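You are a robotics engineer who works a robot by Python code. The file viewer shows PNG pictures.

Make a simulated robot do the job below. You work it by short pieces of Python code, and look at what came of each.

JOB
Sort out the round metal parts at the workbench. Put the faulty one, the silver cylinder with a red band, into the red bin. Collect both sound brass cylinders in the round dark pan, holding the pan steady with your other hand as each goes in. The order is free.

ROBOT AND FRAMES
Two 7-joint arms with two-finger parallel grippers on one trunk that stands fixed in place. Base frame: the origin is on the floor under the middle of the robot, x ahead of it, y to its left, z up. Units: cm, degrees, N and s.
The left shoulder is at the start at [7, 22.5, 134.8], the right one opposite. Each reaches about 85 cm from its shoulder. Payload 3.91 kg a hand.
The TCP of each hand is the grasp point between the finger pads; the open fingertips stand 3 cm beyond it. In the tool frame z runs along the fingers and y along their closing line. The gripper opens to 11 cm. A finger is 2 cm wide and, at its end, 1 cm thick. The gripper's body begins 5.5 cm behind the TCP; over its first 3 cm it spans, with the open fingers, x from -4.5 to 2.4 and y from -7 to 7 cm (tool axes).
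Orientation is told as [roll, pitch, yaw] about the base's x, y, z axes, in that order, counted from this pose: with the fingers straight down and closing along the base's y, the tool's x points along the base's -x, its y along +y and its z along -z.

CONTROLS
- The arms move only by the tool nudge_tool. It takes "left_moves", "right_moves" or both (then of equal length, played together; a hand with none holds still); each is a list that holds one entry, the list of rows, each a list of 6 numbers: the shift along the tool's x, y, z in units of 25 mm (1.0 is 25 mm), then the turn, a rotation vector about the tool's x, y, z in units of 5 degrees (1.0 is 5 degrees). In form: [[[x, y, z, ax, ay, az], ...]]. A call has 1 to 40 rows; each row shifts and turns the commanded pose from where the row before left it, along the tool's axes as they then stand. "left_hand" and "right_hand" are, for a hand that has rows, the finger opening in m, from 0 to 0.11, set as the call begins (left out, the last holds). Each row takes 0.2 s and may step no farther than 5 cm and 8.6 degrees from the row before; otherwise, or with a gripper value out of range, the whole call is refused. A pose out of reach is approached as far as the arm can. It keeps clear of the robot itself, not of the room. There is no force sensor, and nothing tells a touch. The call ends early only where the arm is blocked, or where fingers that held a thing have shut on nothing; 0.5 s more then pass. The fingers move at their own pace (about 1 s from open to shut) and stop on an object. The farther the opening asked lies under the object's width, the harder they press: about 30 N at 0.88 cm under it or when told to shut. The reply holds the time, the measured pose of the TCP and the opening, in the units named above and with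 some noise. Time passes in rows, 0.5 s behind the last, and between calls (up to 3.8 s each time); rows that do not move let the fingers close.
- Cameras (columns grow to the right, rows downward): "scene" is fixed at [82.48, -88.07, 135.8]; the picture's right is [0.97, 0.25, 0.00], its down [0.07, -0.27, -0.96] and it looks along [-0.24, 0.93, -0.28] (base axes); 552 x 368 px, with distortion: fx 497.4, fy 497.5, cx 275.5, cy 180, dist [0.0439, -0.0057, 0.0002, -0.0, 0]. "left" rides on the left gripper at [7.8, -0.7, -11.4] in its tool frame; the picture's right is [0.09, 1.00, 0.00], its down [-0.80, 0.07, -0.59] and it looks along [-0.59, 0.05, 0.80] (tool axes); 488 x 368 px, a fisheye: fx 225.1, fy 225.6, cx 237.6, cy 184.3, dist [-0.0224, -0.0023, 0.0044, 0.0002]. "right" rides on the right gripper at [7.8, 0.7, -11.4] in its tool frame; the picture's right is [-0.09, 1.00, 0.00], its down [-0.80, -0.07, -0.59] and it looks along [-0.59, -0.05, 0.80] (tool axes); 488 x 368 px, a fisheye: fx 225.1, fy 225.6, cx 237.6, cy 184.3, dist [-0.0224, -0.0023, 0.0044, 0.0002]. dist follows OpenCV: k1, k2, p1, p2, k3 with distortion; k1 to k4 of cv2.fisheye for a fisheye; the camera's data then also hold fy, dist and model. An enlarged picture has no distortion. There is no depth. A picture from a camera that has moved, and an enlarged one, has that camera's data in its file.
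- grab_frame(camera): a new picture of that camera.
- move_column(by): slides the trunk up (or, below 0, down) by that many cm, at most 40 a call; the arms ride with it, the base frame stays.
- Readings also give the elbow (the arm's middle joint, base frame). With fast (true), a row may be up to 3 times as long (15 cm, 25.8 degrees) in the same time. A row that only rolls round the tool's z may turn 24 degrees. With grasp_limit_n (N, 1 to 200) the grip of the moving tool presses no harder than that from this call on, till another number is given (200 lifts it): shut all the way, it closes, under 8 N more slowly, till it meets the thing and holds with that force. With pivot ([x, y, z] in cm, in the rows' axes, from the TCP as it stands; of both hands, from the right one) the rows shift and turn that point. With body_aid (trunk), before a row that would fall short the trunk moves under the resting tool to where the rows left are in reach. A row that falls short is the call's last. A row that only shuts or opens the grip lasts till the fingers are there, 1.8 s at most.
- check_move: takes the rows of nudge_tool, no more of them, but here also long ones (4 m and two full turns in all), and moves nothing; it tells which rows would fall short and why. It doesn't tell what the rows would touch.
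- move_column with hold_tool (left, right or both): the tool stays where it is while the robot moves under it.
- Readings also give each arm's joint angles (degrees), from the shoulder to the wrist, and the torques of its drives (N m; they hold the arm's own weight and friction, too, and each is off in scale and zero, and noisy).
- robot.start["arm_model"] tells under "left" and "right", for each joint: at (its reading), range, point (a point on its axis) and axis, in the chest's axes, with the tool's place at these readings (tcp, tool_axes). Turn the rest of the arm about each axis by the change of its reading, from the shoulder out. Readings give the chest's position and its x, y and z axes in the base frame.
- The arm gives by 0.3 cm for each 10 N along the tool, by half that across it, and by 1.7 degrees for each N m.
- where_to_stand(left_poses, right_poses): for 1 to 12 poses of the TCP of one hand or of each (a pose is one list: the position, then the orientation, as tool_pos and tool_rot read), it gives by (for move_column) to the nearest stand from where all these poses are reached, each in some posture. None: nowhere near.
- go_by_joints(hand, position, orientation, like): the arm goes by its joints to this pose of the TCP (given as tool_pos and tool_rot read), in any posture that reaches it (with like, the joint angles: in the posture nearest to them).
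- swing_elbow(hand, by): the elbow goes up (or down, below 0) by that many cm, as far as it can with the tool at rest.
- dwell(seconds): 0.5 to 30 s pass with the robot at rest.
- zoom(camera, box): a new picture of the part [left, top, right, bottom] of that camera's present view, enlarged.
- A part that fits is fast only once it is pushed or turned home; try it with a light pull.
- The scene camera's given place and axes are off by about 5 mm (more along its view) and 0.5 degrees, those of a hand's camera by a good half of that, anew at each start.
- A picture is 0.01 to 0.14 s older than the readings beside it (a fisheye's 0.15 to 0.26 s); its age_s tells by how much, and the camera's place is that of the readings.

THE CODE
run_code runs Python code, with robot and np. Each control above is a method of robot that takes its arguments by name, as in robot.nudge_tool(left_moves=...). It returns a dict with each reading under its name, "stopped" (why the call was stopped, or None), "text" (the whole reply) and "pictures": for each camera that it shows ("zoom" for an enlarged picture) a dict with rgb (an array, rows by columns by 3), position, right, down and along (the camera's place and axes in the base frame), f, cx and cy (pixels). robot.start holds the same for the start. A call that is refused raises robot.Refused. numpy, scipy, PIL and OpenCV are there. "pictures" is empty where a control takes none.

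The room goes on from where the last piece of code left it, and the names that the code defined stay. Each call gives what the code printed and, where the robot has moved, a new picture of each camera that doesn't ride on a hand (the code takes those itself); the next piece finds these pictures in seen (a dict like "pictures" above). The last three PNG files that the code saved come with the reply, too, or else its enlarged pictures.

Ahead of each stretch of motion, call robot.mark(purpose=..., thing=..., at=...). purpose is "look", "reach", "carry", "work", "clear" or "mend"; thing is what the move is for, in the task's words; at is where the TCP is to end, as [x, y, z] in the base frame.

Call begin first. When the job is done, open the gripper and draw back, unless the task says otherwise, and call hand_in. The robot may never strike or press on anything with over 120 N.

Request:
begin()

```text
The code runs in /workdir/runs/start0.
time_s: 0.0
left_tool_pos: [56.51, 19.05, 127.82]
left_tool_rot: [0.0, -0.1, -0.1]
left_grip_width: 11.0
left_joint angles: [132.7, 20.4, -128.2, 73.5, -83.7, 43.1, 131.8]
left_joint torques: [15.17, -1.4, 4.25, -5.72, -0.12, -0.04, 0.08]
left_elbow: [29.03, 31.66, 153.49]
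right_tool_pos: [53.44, -29.39, 127.58]
right_tool_rot: [0.1, -0.1, 0.1]
right_grip_width: 10.98
right_joint angles: [-40.1, 145.9, 44.3, 82.4, -83.8, 40.3, 124.1]
right_joint torques: [17.32, 4.69, 4.54, -3.28, -0.06, 0.08, -0.22]
right_elbow: [24.66, -38.25, 153.37]
trunk travel left (down, up): [-84.3, 9.7]
chest position: [0.6, 0.02, 134.83]
chest axes: [[1.0, 0.0, -0.0047], [0.0, 1.0, 0.0005], [0.0047, -0.0005, 1.0]]
at 0 s; pictures: scene
```

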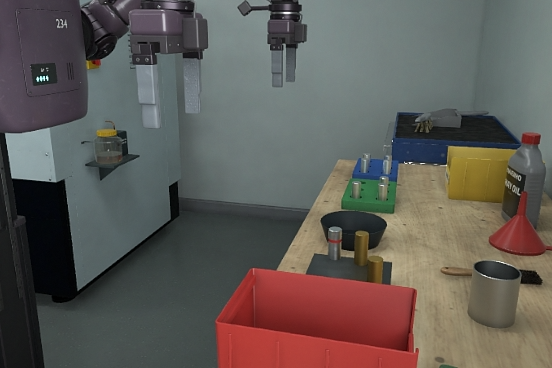

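```python
from PIL import Image
import json
print(robot.start.keys())
print(robot.start['arm_model'])
def save(p,name,s=1):
    im=Image.fromarray(p['rgb'])
    if s!=1: im=im.resize((im.width*s,im.height*s),Image.LANCZOS)
    im.save(name)
L0=robot.grab_frame(camera='left')['pictures']['left']
R0=robot.grab_frame(camera='right')['pictures']['right']
Z0=robot.zoom(camera='scene',box=[280,190,430,290])['pictures']['zoom']
for p in (L0,R0,Z0,robot.start['pictures']['scene']): print({k:v for k,v in p.items() if k!='rgb'},p['rgb'].shape)
save(L0,'L0.png',2);save(R0,'R0.png',2);save(Z0,'Z0.png')
```

```text
dict_keys(['stopped', 'text', 'time_s', 'left_tool_pos', 'left_tool_rot', 'left_grip_width', 'left_joint angles', 'left_joint torques', 'left_elbow', 'right_tool_pos', 'right_tool_rot', 'right_grip_width', 'right_joint angles', 'right_joint torques', 'right_elbow', 'trunk travel left (down, up)', 'chest position', 'chest axes', 'pictures', 'arm_model'])
{'left': {'at': [132.71, 20.39, -128.17, 73.49, -83.72, 43.14, 131.83], 'range': [[-66.0, 170.0], [-23.0, 147.0], [-147.0, 147.0], [2.0, 144.0], [-84.0, 84.0], [-115.0, 115.0], [-172.0, 172.0]], 'point': [[6.37, 15.57, 0.04], [6.37, 22.57, 0.04], [12.54, 25.7, 5.79], [28.19, 31.55, 18.67], [51.69, 15.33, 17.98], [55.16, 19.14, 12.54], [55.21, 19.14, 7.04]], 'axis': [[0.0, -1.0, 0.0005], [-0.6817, 0.0004, 0.7316], [-0.6858, -0.3487, -0.6388], [0.3784, 0.5789, -0.7223], [-0.4808, -0.5438, -0.6878], [-0.7448, 0.6672, -0.0069], [-0.0088, 0.0004, 1.0]], 'slides': [False, False, False, False, False, False, False], 'tcp': [55.33, 19.14, -6.46], 'tool_axes': [[-1.0, 0.0004, -0.0088], [0.0004, 1.0, -0.0004], [0.0088, -0.0004, -1.0]]}, 'right': {'at': [-40.07, 145.89, 44.3, 82.42, -83.83, 40.33, 124.07], 'range': [[-66.0, 170.0], [-23.0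, 147.0], [-147.0, 147.0], [2.0, 144.0], [-84.0, 84.0], [-115.0, 115.0], [-172.0, 172.0]], 'point': [[6.37, -15.43, 0.06], [6.37, -22.43, 0.06], [11.14, -27.48, 5.79], [23.87, -38.09, 18.84], [49.32, -25.13, 18.08], [52.1, -29.15, 12.39], [52.16, -29.14, 6.89]], 'axis': [[0.0, -1.0, 0.0005], [-0.7682, 0.0003, 0.6402], [0.53, -0.5605, 0.6364], [-0.2797, 0.5929, 0.7551], [0.4198, -0.6319, 0.6516], [0.8284, 0.5601, 0.0094], [0.011, 0.0005, -0.9999]], 'slides': [False, False, False, False, False, False, False], 'tcp': [52.31, -29.14, -6.6], 'tool_axes': [[-0.9999, 0.0001, -0.011], [0.0001, 1.0, 0.0005], [0.011, 0.0005, -0.9999]]}}
{'position': array([ 48.62,  18.4 , 139.15]), 'right': array([-0.088 ,  0.9962,  0.001 ]), 'down': array([0.8008, 0.0701, 0.5948]), 'along': array([ 0.5925,  0.0531, -0.8039]), 'f': 225.1, 'cx': 237.6, 'cy': 184.3, 'fy': 225.6, 'dist': array([-0.0224, -0.0023,  0.0044,  0.0002]), 'model': 'fisheye', 'age_s': 0.183} (368, 488, 3)
{'position': array([ 45.75, -28.6 , 138.97]), 'right': array([8.800e-02, 9.961e-01, 9.000e-04]), 'down': array([ 0.8004, -0.0713,  0.5952]), 'along': array([ 0.5929, -0.0517, -0.8037]), 'f': 225.1, 'cx': 237.6, 'cy': 184.3, 'fy': 225.6, 'dist': array([-0.0224, -0.0023,  0.0044,  0.0002]), 'model': 'fisheye', 'age_s': 0.184} (368, 488, 3)
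{'position': array([ 82.48, -88.07, 135.8 ]), 'right': array([0.9672, 0.254 , 0.    ]), 'down': array([ 0.0717, -0.273 , -0.9593]), 'along': array([-0.2437,  0.9279, -0.2823]), 'f': 1837.7, 'cx': -16.6, 'cy': -35.1, 'age_s': 0.106} (372, 552, 3)
{'position': array([ 82.48, -88.07, 135.8 ]), 'right': array([0.9672, 0.254 , 0.    ]), 'down': array([ 0.0717, -0.273 , -0.9593]), 'along': array([-0.2437,  0.9279, -0.2823]), 'f': 497.4, 'cx': 275.5, 'cy': 180.0, 'fy': 497.5, 'dist': array([ 0.0439, -0.0057,  0.0002, -0.    ,  0.    ]), 'model': 'radial', 'age_s': 0.106} (368, 552, 3)
at 0 s; pictures: L0.png, R0.png, Z0.png
```

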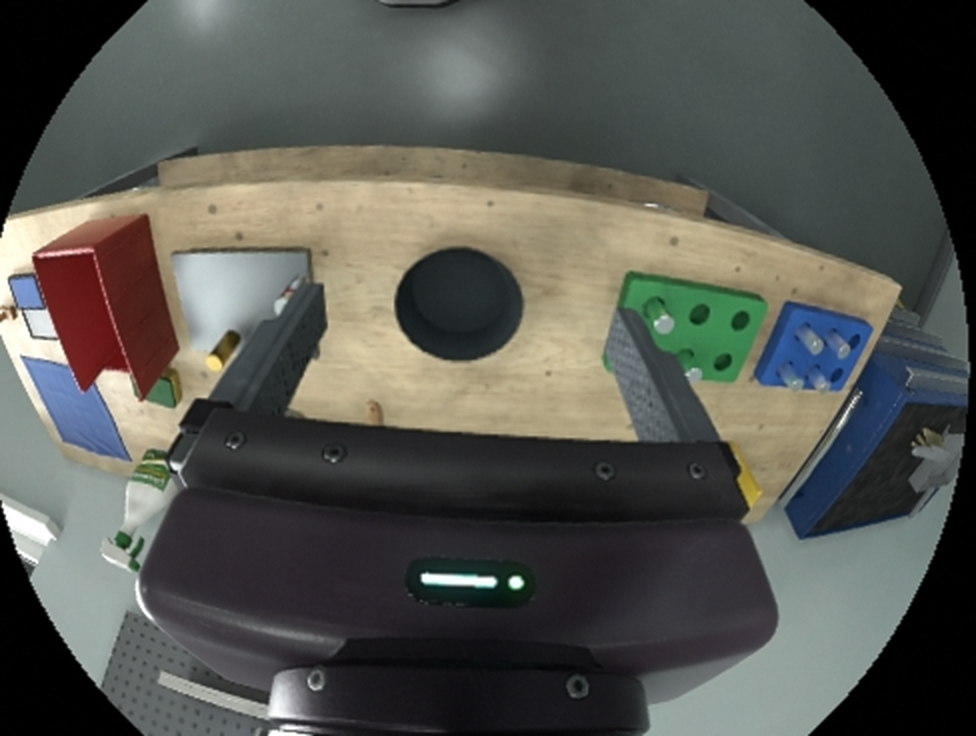

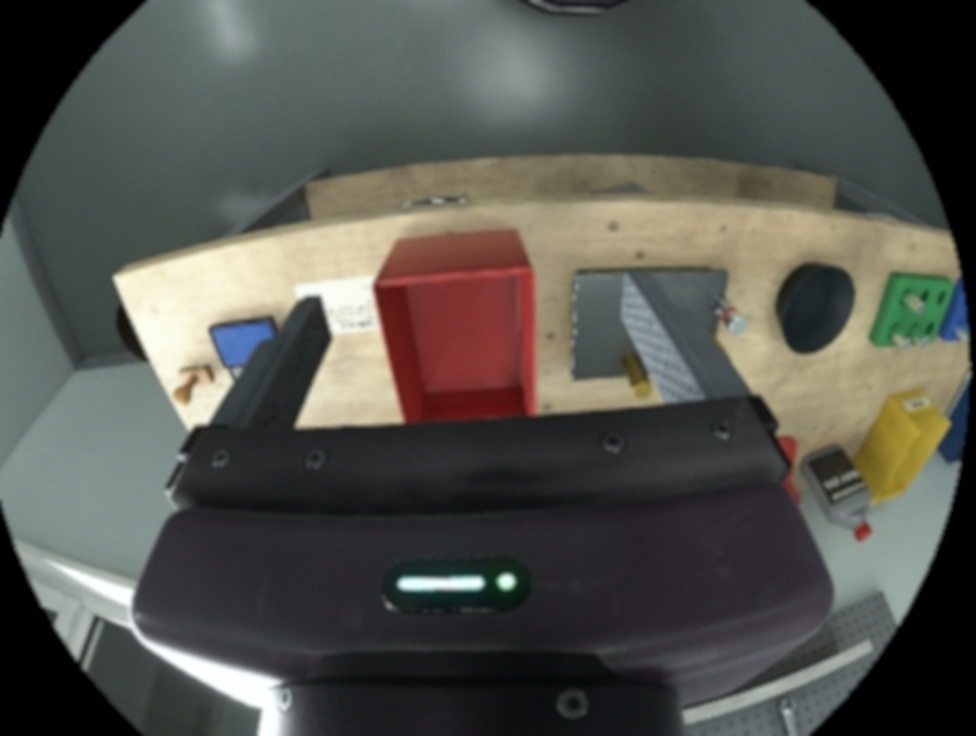

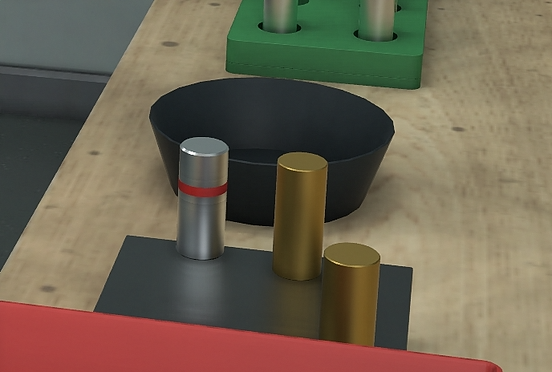

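```python
import cv2
def ray(p,u,v):
    fx=p['f'];fy=p.get('fy',fx)
    K=np.array([[fx,0,p['cx']],[0,fy,p['cy']],[0,0,1.]])
    pt=np.array([[[u,v]]],float)
    m=p.get('model')
    if m=='fisheye': x,y=cv2.fisheye.undistortPoints(pt,K,np.array(p['dist'],float))[0,0]
    elif m=='radial': x,y=cv2.undistortPoints(pt,K,np.array(p['dist'],float))[0,0]
    else: x,y=(u-p['cx'])/fx,(v-p['cy'])/fy
    d=x*np.array(p['right'])+y*np.array(p['down'])+np.array(p['along'])
    return np.array(p['position'],float),d/np.linalg.norm(d)
def proj(p,P):
    P=np.atleast_2d(np.array(P,float))-p['position']
    c=np.stack([P@p['right'],P@p['down'],P@p['along']],1)
    fx=p['f'];fy=p.get('fy',fx)
    K=np.array([[fx,0,p['cx']],[0,fy,p['cy']],[0,0,1.]])
    m=p.get('model')
    if m=='fisheye': return cv2.fisheye.projectPoints(c[None],np.zeros(3),np.zeros(3),K,np.array(p['dist'],float))[0][0]
    d=np.array(p['dist'],float) if m=='radial' else np.zeros(5)
    return cv2.projectPoints(c,np.zeros(3),np.zeros(3),K,d)[0][:,0]
def onz(p,u,v,z):
    o,d=ray(p,u,v); return o+d*(z-o[2])/d[2]
def tri(*obs):
    A=np.zeros((3,3));b=np.zeros(3);rs=[]
    for p,u,v in obs:
        o,d=ray(p,u,v);M=np.eye(3)-np.outer(d,d);A+=M;b+=M@o;rs.append((o,M))
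    X=np.linalg.solve(A,b)
    return X.round(2),[round(float(np.linalg.norm(M@(X-o))),2) for o,M in rs]
ZL=robot.zoom(camera='left',box=[70,100,280,210])['pictures']['zoom']
ZR=robot.zoom(camera='right',box=[270,110,440,220])['pictures']['zoom']
Z1=robot.zoom(camera='scene',box=[306,206,398,286])['pictures']['zoom']
for p in (ZL,ZR,Z1): print({k:v for k,v in p.items() if k!='rgb'},p['rgb'].shape)
save(ZL,'ZL.png',2);save(ZR,'ZR.png',2);save(Z1,'Z1.png',2)
```

```text
{'position': array([ 48.62,  18.4 , 139.15]), 'right': array([-0.088 ,  0.9962,  0.001 ]), 'down': array([0.8008, 0.0701, 0.5948]), 'along': array([ 0.5925,  0.0531, -0.8039]), 'f': 403.3, 'cx': 406.8, 'cy': 316.9, 'age_s': 0.183} (488, 488, 3)
{'position': array([ 45.75, -28.6 , 138.97]), 'right': array([8.800e-02, 9.961e-01, 9.000e-04]), 'down': array([ 0.8004, -0.0713,  0.5952]), 'along': array([ 0.5929, -0.0517, -0.8037]), 'f': 392.4, 'cx': -57.3, 'cy': 298.1, 'age_s': 0.184} (488, 488, 3)
{'position': array([ 82.48, -88.07, 135.8 ]), 'right': array([0.9672, 0.254 , 0.    ]), 'down': array([ 0.0717, -0.273 , -0.9593]), 'along': array([-0.2437,  0.9279, -0.2823]), 'f': 2318.8, 'cx': -79.8, 'cy': -120.8, 'age_s': 0.106} (372, 552, 3)
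at 0 s; pictures: ZL.png, ZR.png, Z1.png
```

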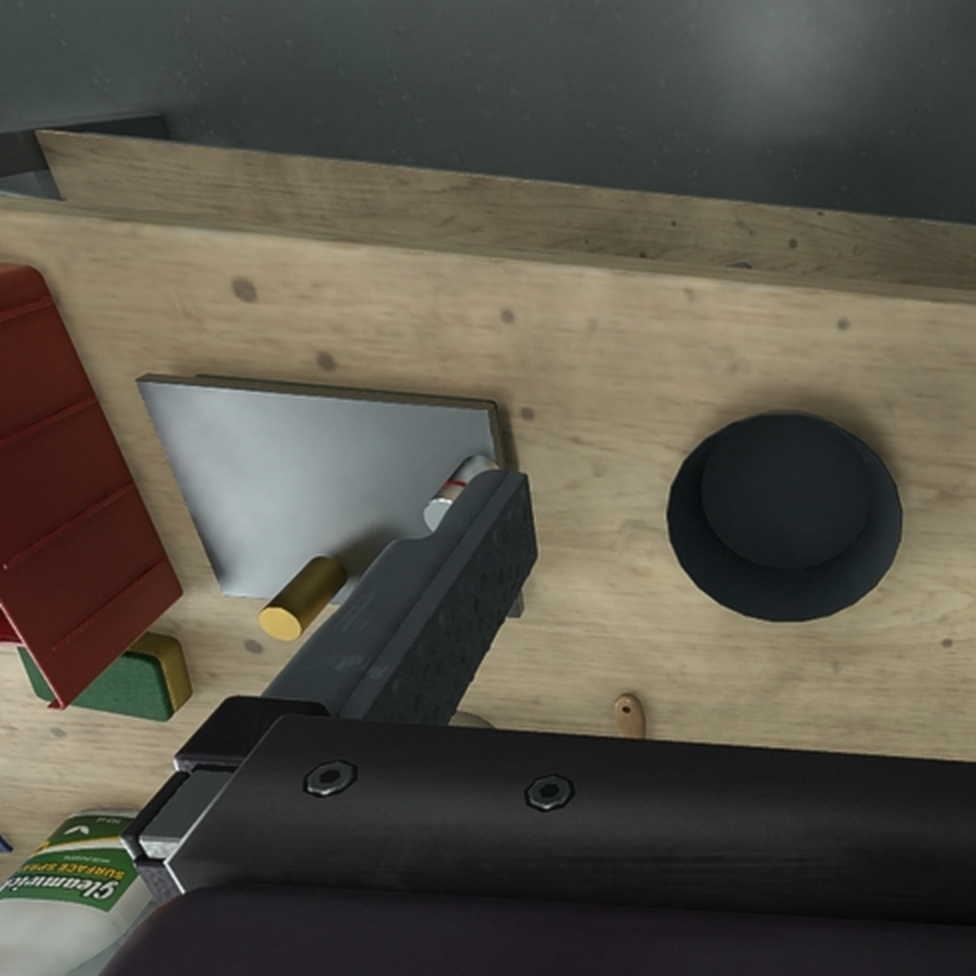

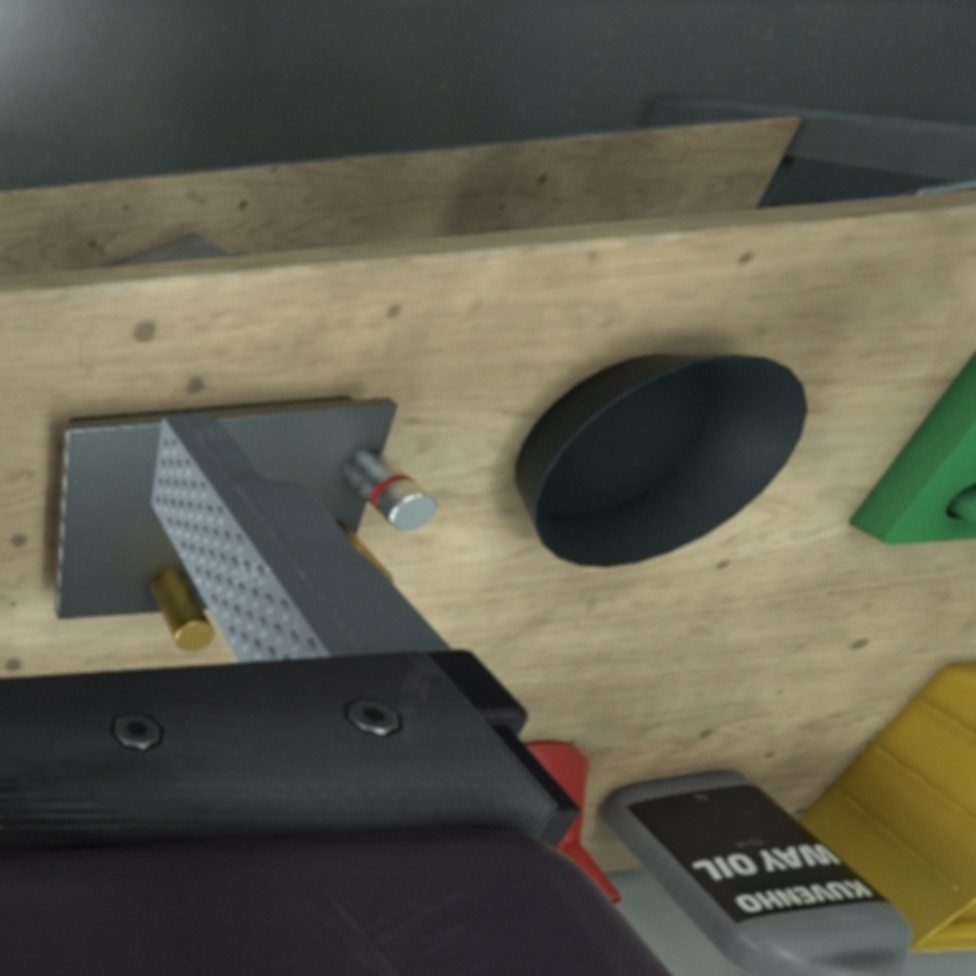

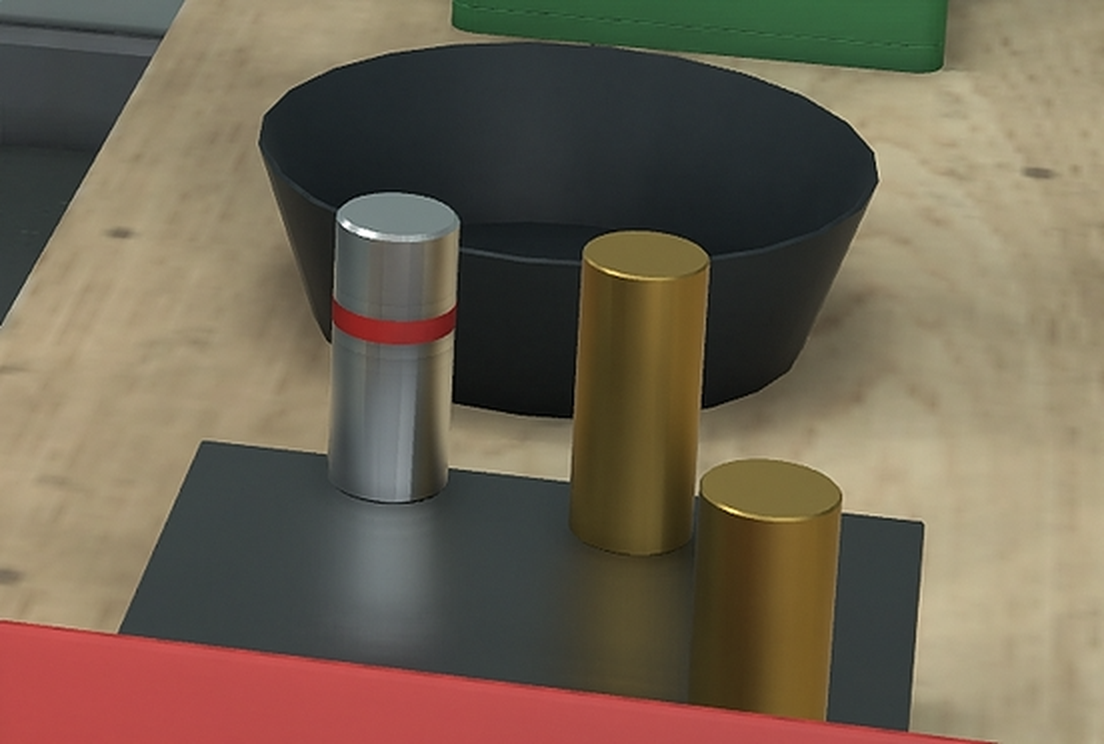

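```python
def h(p,U,V,s=2): return (p,(U+.5)/s-.5,(V+.5)/s-.5)
print('silver top',tri(h(Z1,398,214),h(ZR,412,511)), tri(h(Z1,398,214),h(ZR,412,511),h(ZL,443,516)))
print('brassA top',tri(h(Z1,771,489),h(ZR,193,634),h(ZL,281,622)),tri(h(ZR,193,634),h(ZL,281,622)))
print('plate corner near-left',tri(h(Z1,203,441),h(ZR,394,404),h(ZL,492,408)),tri(h(ZR,394,404),h(ZL,492,408)))
print('plate corner near-right',tri(h(ZR,67,432),h(ZL,137,380)))
print('plate corner far-right',tri(h(ZR,58,616),h(ZL,222,595)))
print('plate far-left',tri(h(Z1,923,521),h(ZL,519,617)))
print('knot',tri(h(ZR,145,330),h(ZL,244,290)),tri(h(ZR,195,385),h(ZL,325,360)),tri(h(ZR,393,311),h(ZL,507,316)),tri(h(ZR,745,258),h(ZL,843,324)),tri(h(ZR,745,258),h(ZL,843,324),h(Z1,120,233)),tri(h(ZR,722,565),h(ZL,947,643),h(Z1,1038,173)))
```

```text
silver top (array([ 71.06,  -0.7 , 100.35]), [0.18, 0.18]) (array([71.22, -0.11, 99.97]), [0.3, 0.38, 0.25])
brassA top (array([ 79.44, -11.24,  99.88]), [0.34, 0.44, 0.32]) (array([ 79.97, -11.4 ,  99.15]), [0.03, 0.03])
plate corner near-left (array([67.27,  1.02, 93.88]), [0.43, 0.53, 0.41]) (array([67.79,  1.05, 92.89]), [0.03, 0.03])
plate corner near-right (array([ 67.83, -19.04,  93.  ]), [0.03, 0.03])
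plate corner far-right (array([ 82.48, -19.04,  93.29]), [0.11, 0.11])
plate far-left (array([81.96,  1.18, 94.18]), [0.08, 0.08])
knot (array([ 63.22, -13.68,  89.22]), [0.15, 0.15]) (array([ 67.04, -10.05,  89.29]), [0.07, 0.07]) (array([63.33,  1.47, 89.37]), [0.14, 0.14]) (array([61.98, 21.38, 89.49]), [0.16, 0.16]) (array([61.59, 21.05, 90.3 ]), [0.37, 0.42, 0.38]) (array([84.27, 31.46, 90.35]), [0.36, 0.32, 0.27])
at 0 s; pictures: none, as the robot has not moved
```

```python
Z2=robot.zoom(camera='scene',box=[200,220,430,368])['pictures']['zoom']
ZR2=robot.zoom(camera='right',box=[170,100,300,220])['pictures']['zoom']
ZL2=robot.zoom(camera='left',box=[180,100,280,200])['pictures']['zoom']
save(Z2,'Z2.png',2);save(ZR2,'ZR2.png',2);save(ZL2,'ZL2.png',2)
```

```text
at 0 s; pictures: Z2.png, ZR2.png, ZL2.png
```

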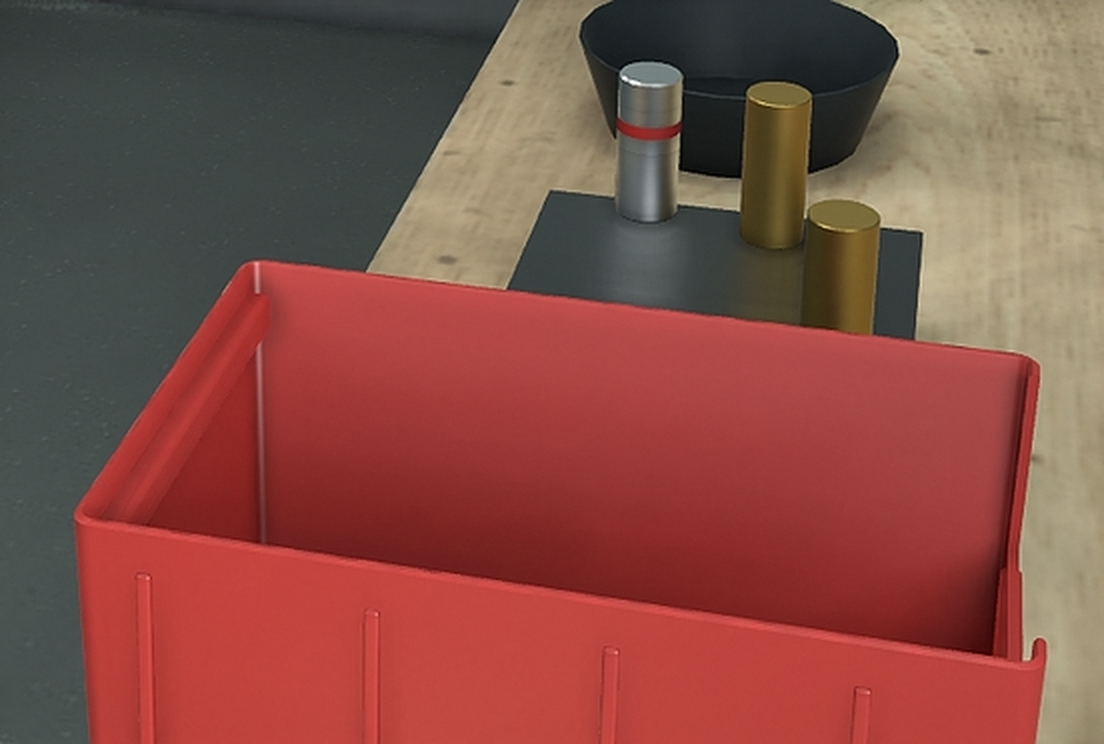

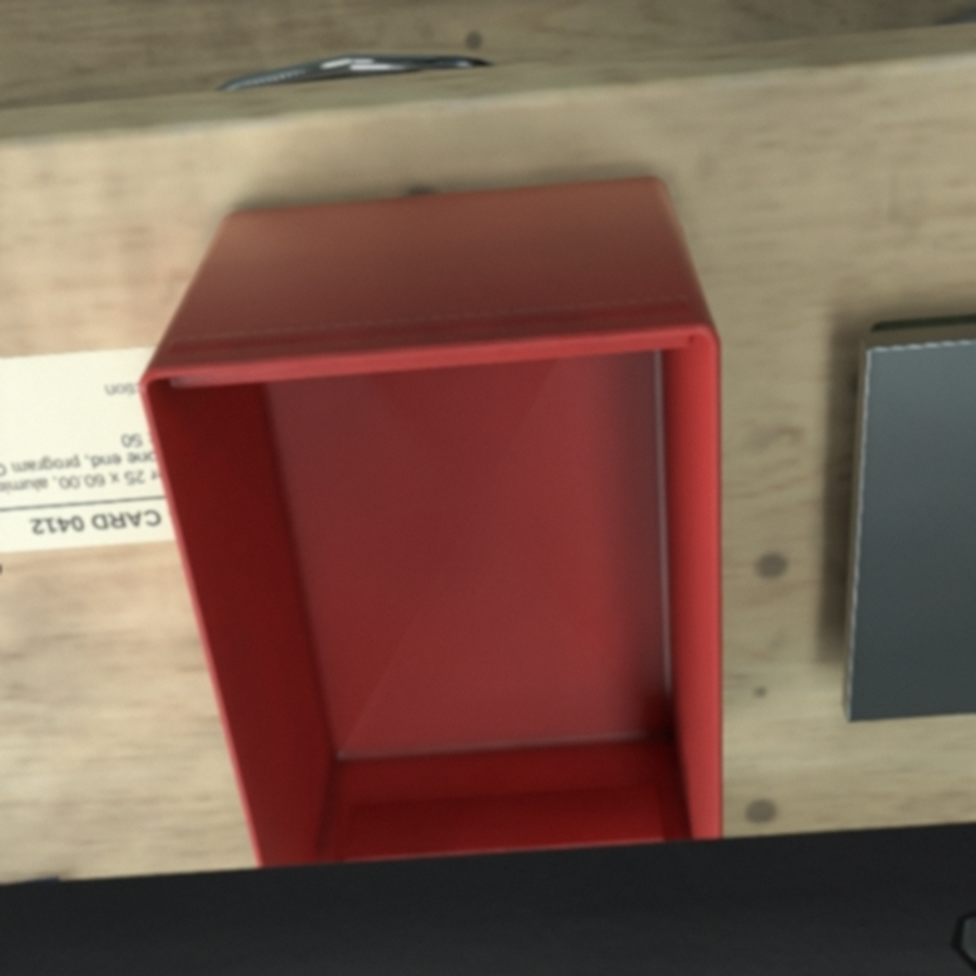

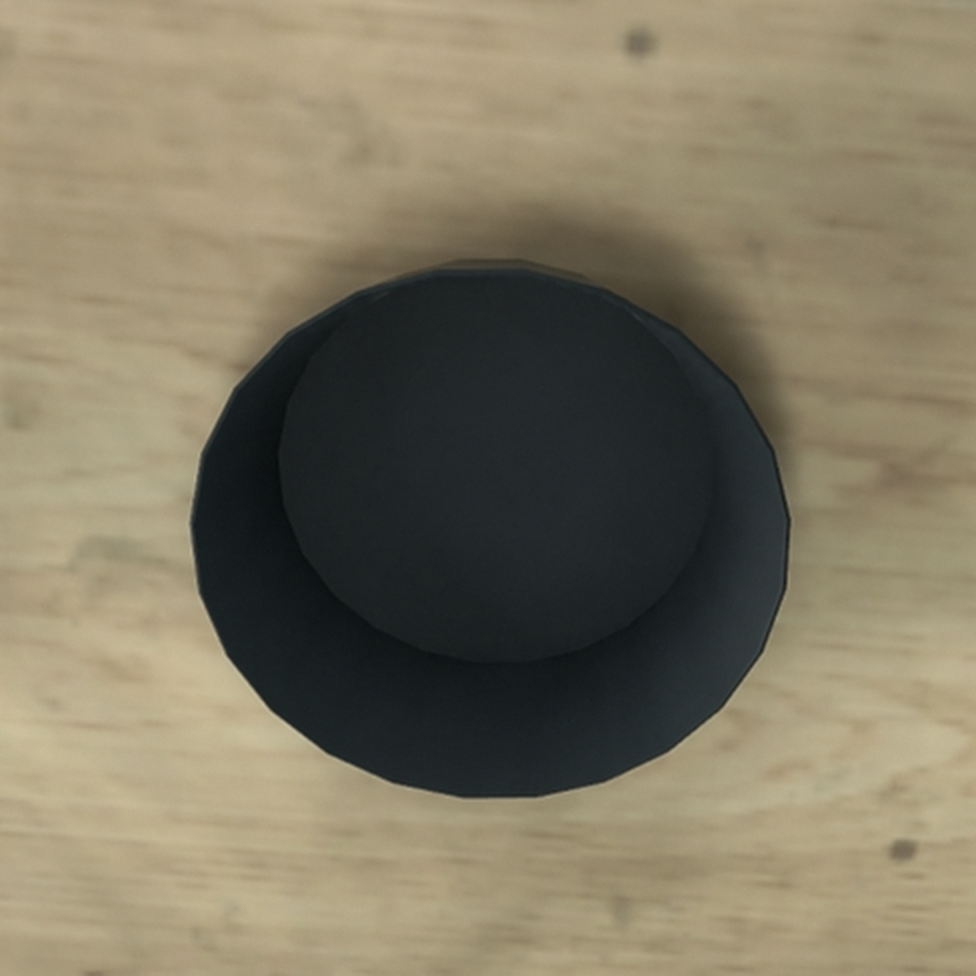

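```python
from scipy.spatial.transform import Rotation as Rot
from scipy.optimize import least_squares
R_REF=np.diag([-1.,1,-1])
def RM(rpy): return Rot.from_euler('xyz',rpy,degrees=True).as_matrix()@R_REF
def RPY(R): return Rot.from_matrix(R@R_REF).as_euler('xyz',degrees=True)
for p in (Z0,Z1,Z2): p['cam']='scene'
for p in (L0,ZL,ZL2): p['cam']='left'
for p in (R0,ZR,ZR2): p['cam']='right'
def corr(p,c):
    # c: shift(3, cm) and rotvec(3, deg) in the camera's own axes
    A=np.stack([p['right'],p['down'],p['along']],1)
    U,_,Vt=np.linalg.svd(A);A=U@Vt
    q=dict(p);q['position']=p['position']+A@c[:3]
    B=A@Rot.from_rotvec(np.radians(c[3:])).as_matrix()
    q['right'],q['down'],q['along']=B.T
    return q
OBS={
'silver':[h(Z1,398,214),h(ZR,412,511)],
'A':[h(Z1,771,489),h(ZR,193,634),h(ZL,281,622)],
'B':[h(Z1,646,254)],
'p1':[h(Z1,203,441),h(ZR,394,404),h(ZL,492,408)],
'p2':[h(ZR,67,432),h(ZL,137,380),h(ZR2,868,349)],
'p3':[h(ZR,58,616),h(ZL,222,595),h(ZR2,850,720)],
'p4':[h(Z1,923,521),h(ZL,519,617)],
'k1':[h(ZR,145,330),h(ZL,244,290)],
'k2':[h(ZR,195,385),h(ZL,325,360)],
'k3':[h(ZR,393,311),h(ZL,507,316),h(Z2,448,260)],
'k4':[h(ZR,745,258),h(ZL2,639,43),h(Z1,120,233)],
'k5':[h(ZR,722,565),h(ZL2,903,850),h(Z1,1038,173)],
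'k6':[h(ZR2,761,811),h(ZL,254,647)],
'b1':[h(ZR2,712,331),h(Z2,250,264)],
'b2':[h(ZR2,146,376),h(Z2,80,517)],
}
CI={'scene':0,'left':1,'right':2}
def BA(OBS,X0=None):
    names=list(OBS)
    x0=[np.zeros(18)]
    for n in names:
        x0.append(tri(*OBS[n])[0] if len(OBS[n])>1 else onz(*OBS[n][0],100))
    x0=np.concatenate(x0)
    def res(x):
        C=x[:18].reshape(3,6);P=dict(zip(names,x[18:].reshape(-1,3)))
        r=list(C[0]/[.5,.5,.8,.5,.5,.5])+list(C[1]/.3)+list(C[2]/.3)
        for n in names:
            for p,u,v in OBS[n]:
                sig=max(0.5,p['f']*0.0007)
                r+=list((proj(corr(p,C[CI[p['cam']]]),P[n])[0]-[u,v])/sig)
        for pre in 'pkb':
            zs=np.array([P[n][2] for n in names if n[0]==pre and n[1:].isdigit()])
            r+=list((zs-zs.mean())/0.02)
        r.append((P['A'][2]-P['B'][2])/0.03)
        return np.array(r)
    s=least_squares(res,x0)
    C=s.x[:18].reshape(3,6);P=dict(zip(names,s.x[18:].reshape(-1,3)))
    sd=np.sqrt(np.diag(np.linalg.inv(s.jac.T@s.jac)))
    print('cost',s.cost,len(s.fun)-len(x0));print(C.round(2))
    for i,n in enumerate(names): print(n,P[n].round(2),sd[18+3*i:21+3*i].round(2))
    return C,P
C,P=BA(OBS)
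def cc(p): return corr(p,C[CI[p['cam']]])
def hz(p,U,V,z,s=2): return onz(*h(cc(p),U,V,s),z).round(2)
zb=P['b1'][2]
print('bin far',hz(Z2,1030,357,zb),hz(Z2,1040,667,zb))
zt=P['k1'][2]
print('bin bottom',hz(ZR2,228,212,zt),hz(ZR2,662,178,zt),hz(ZR2,338,757,zt),hz(ZR2,672,738,zt))
rim={id(ZL2):(ZL2,[(191,523),(202,453),(236,388),(289,331),(736,386),(773,450),(790,521),(786,586),(763,653),(725,707),(670,751),(606,781),(537,797),(463,797),(392,782),(327,752),(226,654),(198,588)]),
id(Z1):(Z1,[(259,143),(264,116),(290,88),(337,66),(421,48),(510,41),(690,57),(768,81),(837,116),(873,152),(878,181)]),
id(ZR):(ZR,[(806,410),(801,384),(775,361),(735,355),(790,448),(755,491),(700,535),(650,559),(605,566),(563,557)])}
def fitcirc(sets,x0):
    def res(x):
        r=[]
        for p,pts in sets:
            for U,V in pts:
                q=onz(*h(cc(p),U,V),x[2]); r.append(np.hypot(*(q[:2]-x[:2]))-x[3])
        return r
    s=least_squares(res,x0);return s.x.round(2),np.round(s.fun,2)
print(fitcirc(list(rim.values()),[72,17,95,7]))
for z in (zt,zt+.4):
  q=np.array([hz(ZL2,U,V,z) for U,V in [(279,455),(298,545),(380,632),(500,662),(610,636),(690,560),(714,470)]])
  s=least_squares(lambda x:np.hypot(q[:,0]-x[0],q[:,1]-x[1])-x[2],[72,17,5]);print(z,s.x)
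```

```text
cost 24.849288244078164 40
[[-0.13  0.78  0.04  0.1   0.42  0.  ]
 [-0.1   0.1  -0.33  0.1   0.08 -0.14]
 [ 0.21  0.06  0.12 -0.07  0.06  0.07]]
silver [7.164e+01 1.000e-02 9.956e+01] [0.29 0.26 0.34]
A [ 79.81 -11.33  99.59] [0.31 0.24 0.33]
B [76.76 -0.84 99.59] [0.31 0.33 0.33]
p1 [67.61  0.98 93.63] [0.28 0.24 0.36]
p2 [ 67.65 -18.89  93.64] [0.27 0.23 0.36]
p3 [ 82.43 -18.89  93.65] [0.34 0.25 0.36]
p4 [82.51  0.85 93.64] [0.34 0.26 0.36]
k1 [ 63.13 -13.61  89.8 ] [0.26 0.23 0.39]
k2 [ 66.93 -10.01  89.8 ] [0.28 0.23 0.39]
k3 [63.26  1.43 89.8 ] [0.27 0.25 0.39]
k4 [61.96 21.31 89.8 ] [0.28 0.32 0.39]
k5 [84.89 31.94 89.8 ] [0.4  0.41 0.39]
k6 [ 90.2  -21.52  89.79] [0.4  0.27 0.39]
b1 [ 62.71 -24.65 102.09] [0.24 0.24 0.31]
b2 [ 62.66 -39.2  102.09] [0.24 0.29 0.31]
bin far [ 85.65 -24.79 102.09] [ 85.71 -39.51 102.09]
bin bottom [ 62.83 -38.88  89.8 ] [ 62.97 -24.91  89.8 ] [ 85.67 -38.84  89.8 ] [ 85.91 -25.19  89.8 ]
(array([73.39, 18.71, 94.29,  7.44]), array([-0.01,  0.01, -0.02, -0.  , -0.01,  0.01,  0.04,  0.05,  0.1 ,
        0.14,  0.11,  0.08,  0.09,  0.06,  0.05,  0.03,  0.04,  0.03,
       -0.01, -0.02,  0.03,  0.05,  0.03,  0.09,  0.15, -0.02, -0.06,
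        0.01,  0.08,  0.03,  0.02, -0.  , -0.03, -0.23, -0.41, -0.2 ,
        0.03, -0.08, -0.22]))
89.80056907369848 [73.53653957 18.7526108   5.82325258]
90.20056907369849 [73.33234811 18.74756223  5.78050015]
at 0 s; pictures: none, as the robot has not moved
```

```python
np.set_printoptions(suppress=True,precision=2,linewidth=150)
G1=robot.zoom(camera='scene',box=[60,0,230,135])['pictures']['zoom']
G2=robot.zoom(camera='scene',box=[225,0,325,95])['pictures']['zoom']
save(G1,'G1.png',2);save(G2,'G2.png',2)
for name,pos,yaws in [('silver',[71.6,0,99],[0,20]),('A',[79.8,-11.3,99],[0,10]),('B',[76.8,-.8,99],[0,20]),('pan',[73.4,17,95.6],[15,30]),('bin',[73,-32,96],[0])]:
    for yaw in yaws:
        for pitch in (0,-15,-25,-35,-45):
            r=robot.where_to_stand(right_poses=[pos+[0,pitch,yaw]])
            print(name,yaw,pitch,r['text'][:150].replace('\n',' | '))
print(RM([0,-30,0]))
```

```text
silver 0 0 by: None
silver 0 -15 by: None
silver 0 -25 by: -20.0
silver 0 -35 by: -20.0
silver 0 -45 by: -20.0
silver 20 0 by: None
silver 20 -15 by: None
silver 20 -25 by: -20.0
silver 20 -35 by: -20.0
silver 20 -45 by: -20.0
A 0 0 by: None
A 0 -15 by: None
A 0 -25 by: None
A 0 -35 by: None
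A 0 -45 by: -20.0
A 10 0 by: None
A 10 -15 by: None
A 10 -25 by: None
A 10 -35 by: -20.0
A 10 -45 by: -20.0
B 0 0 by: None
B 0 -15 by: None
B 0 -25 by: None
B 0 -35 by: -20.0
B 0 -45 by: -20.0
B 20 0 by: None
B 20 -15 by: None
B 20 -25 by: None
B 20 -35 by: -20.0
B 20 -45 by: -20.0
pan 15 0 by: None
pan 15 -15 by: None
pan 15 -25 by: None
pan 15 -35 by: None
pan 15 -45 by: None
pan 30 0 by: None
pan 30 -15 by: None
pan 30 -25 by: None
pan 30 -35 by: None
pan 30 -45 by: None
bin 0 0 by: None
bin 0 -15 by: -20.0
bin 0 -25 by: -20.0
bin 0 -35 by: -20.0
bin 0 -45 by: -20.0
[[-0.87  0.    0.5 ]
 [ 0.    1.    0.  ]
 [-0.5   0.   -0.87]]
at 0 s; pictures: scene, G1.png, G2.png
```

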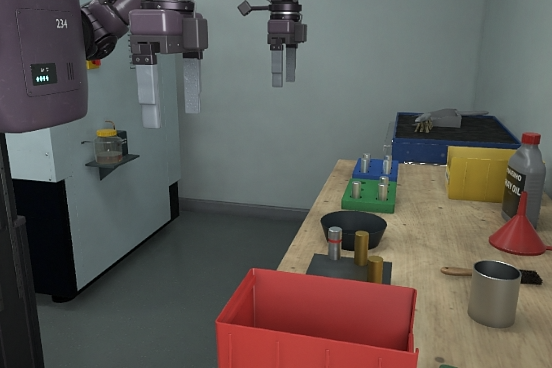

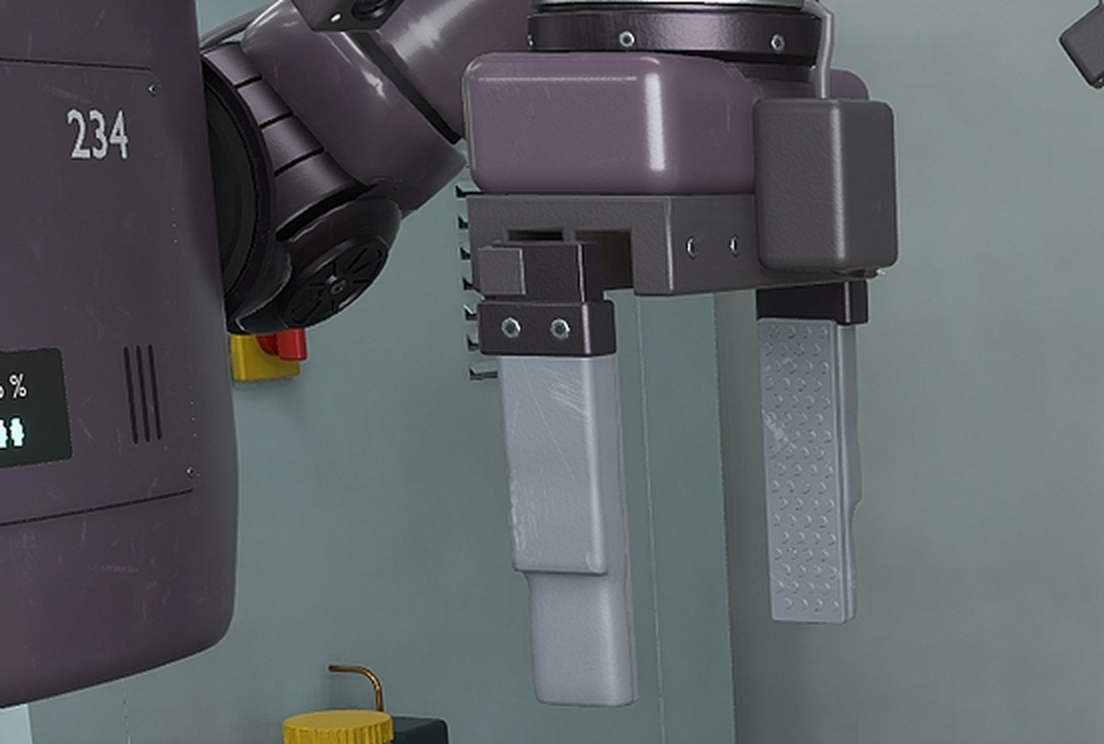

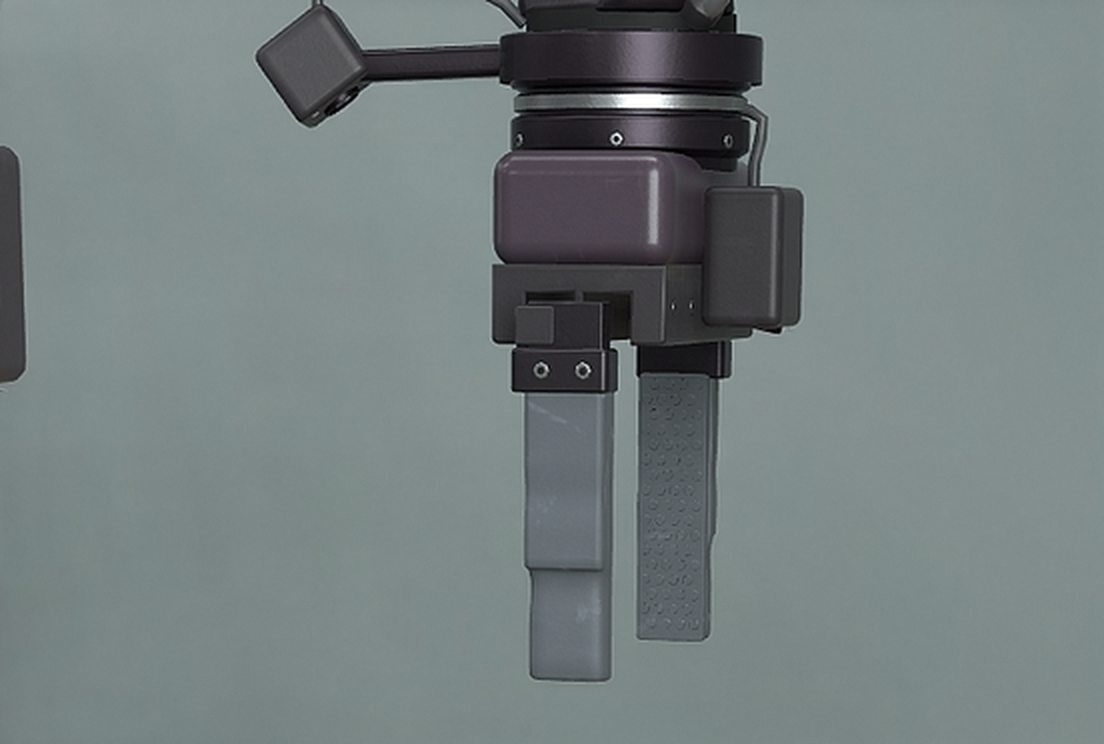

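```python
AM=robot.start['arm_model']
def fk(side,q):
    m=AM[side];T=np.eye(4);pts=[]
    for i in range(7):
        a=np.array(m['axis'][i]);a=a/np.linalg.norm(a);p=np.array(m['point'][i])
        pts.append(T[:3,:3]@p+T[:3,3])
        R=Rot.from_rotvec(a*np.radians(q[i]-m['at'][i])).as_matrix()
        A=np.eye(4);A[:3,:3]=R;A[:3,3]=p-R@p;T=T@A
    return T[:3,:3]@np.array(m['tcp'])+T[:3,3],T[:3,:3]@np.array(m['tool_axes']).T,np.array(pts)
for e in (2,10,20,30,40,50,60,70,80):
    out=[]
    for j5 in (-84,-45,0,45,84):
        q=np.array(AM['right']['at']);q[3]=e;q[4]=j5
        t,R,pts=fk('right',q);out.append(np.linalg.norm(pts[5]-pts[1]))
    print(e,np.array(out))
def onplane(p,U,V,ax,val,s=2):
    o,d=ray(*h(cc(p),U,V,s));return o+d*(val-o[ax])/d[ax]
tr=np.array(robot.start['right_tool_pos']);tl=np.array(robot.start['left_tool_pos'])
for y in (-5,-5.5,-6,-6.5,-7):
    print(y,[onplane(G1,U,V,1,tr[1]+y)-tr for U,V in [(467,195),(668,197),(672,293),(480,353),(606,355),(536,704),(627,704)]])
# rail edge seen by hand camera on plane tool x=2.4
for U,V in [(215,408),(722,443),(185,488),(745,522),(140,590),(778,615),(270,715),(648,722)]:
    print((U,V),onplane(L0,U,V,0,tl[0]-2.4)-tl)
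for U,V in [(255,55),(312,126),(368,70),(322,3),(430,78),(500,60),(762,60)]:
    print('cam',onplane(G2,U,V,1,tl[1]-1.5)-tl)
```

```text
2 [59.81 64.09 66.06 64.09 59.82]
10 [59.88 64.13 66.1  64.13 59.88]
20 [59.55 63.76 65.7  63.76 59.55]
30 [58.78 62.9  64.81 62.9  58.78]
40 [57.56 61.57 63.42 61.57 57.57]
50 [55.92 59.77 61.56 59.78 55.92]
60 [53.86 57.53 59.24 57.53 53.86]
70 [51.4  54.86 56.46 54.86 51.4 ]
80 [48.56 51.78 53.27 51.78 48.56]
Traceback (most recent call last):
  File "code7", line 21, in <module>
    print(y,[onplane(G1,U,V,1,tr[1]+y)-tr for U,V in [(467,195),(668,197),(672,293),(480,353),(606,355),(536,704),(627,704)]])
             ~~~~~~~^^^^^^^^^^^^^^^^^^
  File "code7", line 18, in onplane
    o,d=ray(*h(cc(p),U,V,s));return o+d*(val-o[ax])/d[ax]
               ~~^^^
  File "code5", line 61, in cc
    def cc(p): return corr(p,C[CI[p['cam']]])
                                  ~^^^^^^^
KeyError: 'cam'
at 0 s; pictures: none, as the robot has not moved
```

```python
G1['cam']=G2['cam']='scene'
for y in (-5,-6,-7):
    print(y,[onplane(G1,U,V,1,tr[1]+y)-tr for U,V in [(467,195),(668,197),(672,293),(480,353),(606,355),(536,704),(627,704)]])
for U,V in [(215,408),(722,443),(185,488),(745,522),(140,590),(778,615),(270,715),(648,722)]:
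    print((U,V),onplane(L0,U,V,0,tl[0]-2.4)-tl)
for U,V in [(255,55),(312,126),(368,70),(322,3),(430,78),(500,60),(762,60)]:
    print('cam',onplane(G2,U,V,1,tl[1]-1.5)-tl)
for U,V in [(203,430),(752,398),(178,508),(784,484),(133,610),(832,592)]:
    print((U,V),onplane(R0,U,V,0,tr[0]-2.4)-tr)
```

```text
-5 [array([-2.09, -5.  ,  7.25]), array([ 2.48, -5.  ,  7.22]), array([ 2.45, -5.  ,  5.32]), array([-2.07, -5.  ,  4.03]), array([ 0.86, -5.  ,  4.04]), array([-1.36, -5.  , -3.45]), array([ 0.83, -5.  , -3.35])]
-6 [array([-1.51, -6.  ,  7.25]), array([ 2.97, -6.  ,  7.23]), array([ 2.94, -6.  ,  5.36]), array([-1.49, -6.  ,  4.1 ]), array([ 1.38, -6.  ,  4.1 ]), array([-0.8 , -6.  , -3.25]), array([ 1.35, -6.  , -3.15])]
-7 [array([-0.94, -7.  ,  7.26]), array([ 3.47, -7.  ,  7.23]), array([ 3.43, -7.  ,  5.4 ]), array([-0.92, -7.  ,  4.16]), array([ 1.9 , -7.  ,  4.17]), array([-0.23, -7.  , -3.05]), array([ 1.87, -7.  , -2.95])]
(215, 408) [-2.4  -5.35  5.93]
(722, 443) [-2.4   4.87  5.97]
(185, 488) [-2.4  -5.06  7.92]
(745, 522) [-2.4   4.53  7.98]
(140, 590) [-2.4  -5.06  9.92]
(778, 615) [-2.4   4.48  9.89]
(270, 715) [-2.4  -2.66 11.1 ]
(648, 722) [-2.4   1.88 11.06]
cam [-9.45 -1.5  12.63]
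cam [-7.88 -1.5  10.81]
cam [-6.29 -1.5  12.22]
cam [-7.55 -1.5  13.92]
cam [-4.58 -1.5  12.  ]
cam [-2.65 -1.5  12.43]
cam [ 4.4  -1.5  12.36]
(203, 430) [-2.4  -5.01  5.76]
(752, 398) [-2.4   5.69  5.89]
(178, 508) [-2.4  -4.62  7.75]
(784, 484) [-2.4   5.32  7.93]
(133, 610) [-2.4  -4.67  9.84]
(832, 592) [-2.4   5.29  9.91]
at 0 s; pictures: none, as the robot has not moved
```

```python
from PIL import ImageDraw
FL=robot.zoom(camera='left',box=[100,120,380,260])['pictures']['zoom'];FL['cam']='left'
FR=robot.zoom(camera='right',box=[100,120,380,260])['pictures']['zoom'];FR['cam']='right'
def overlay(p,pts,name,s=2,lines=(),gam=1):
    a=(255*(p['rgb']/255.)**gam).astype(np.uint8)
    im=Image.fromarray(a);im=im.resize((im.width*s,im.height*s),Image.LANCZOS);d=ImageDraw.Draw(im)
    if len(pts):
      for u,v in (proj(cc(p),pts)+.5)*s-.5: d.ellipse([u-2,v-2,u+2,v+2],fill=(255,0,255))
    for L in lines:
        d.line([tuple(x) for x in (proj(cc(p),L)+.5)*s-.5],fill=(0,255,0),width=1)
    im.save(name)
for p,side in ((FL,'left'),(FR,'right')):
    t=np.array(robot.start[side+'_tool_pos']);R=RM(robot.start[side+'_tool_rot'])
    pts=[t+R@np.array([x,y,3]) for x in (1,-1) for y in (-5.5,5.5)]
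    overlay(p,pts,'F'+side+'.png',gam=.7);print((proj(cc(p),pts)+.5)*2-.5)
```

```text
[[258.09 326.47]
 [695.93 363.68]
 [266.37 397.11]
 [674.37 429.33]]
[[236.97 351.64]
 [689.24 313.51]
 [260.54 420.07]
 [680.88 387.15]]
at 0 s; pictures: Fleft.png, Fright.png
```

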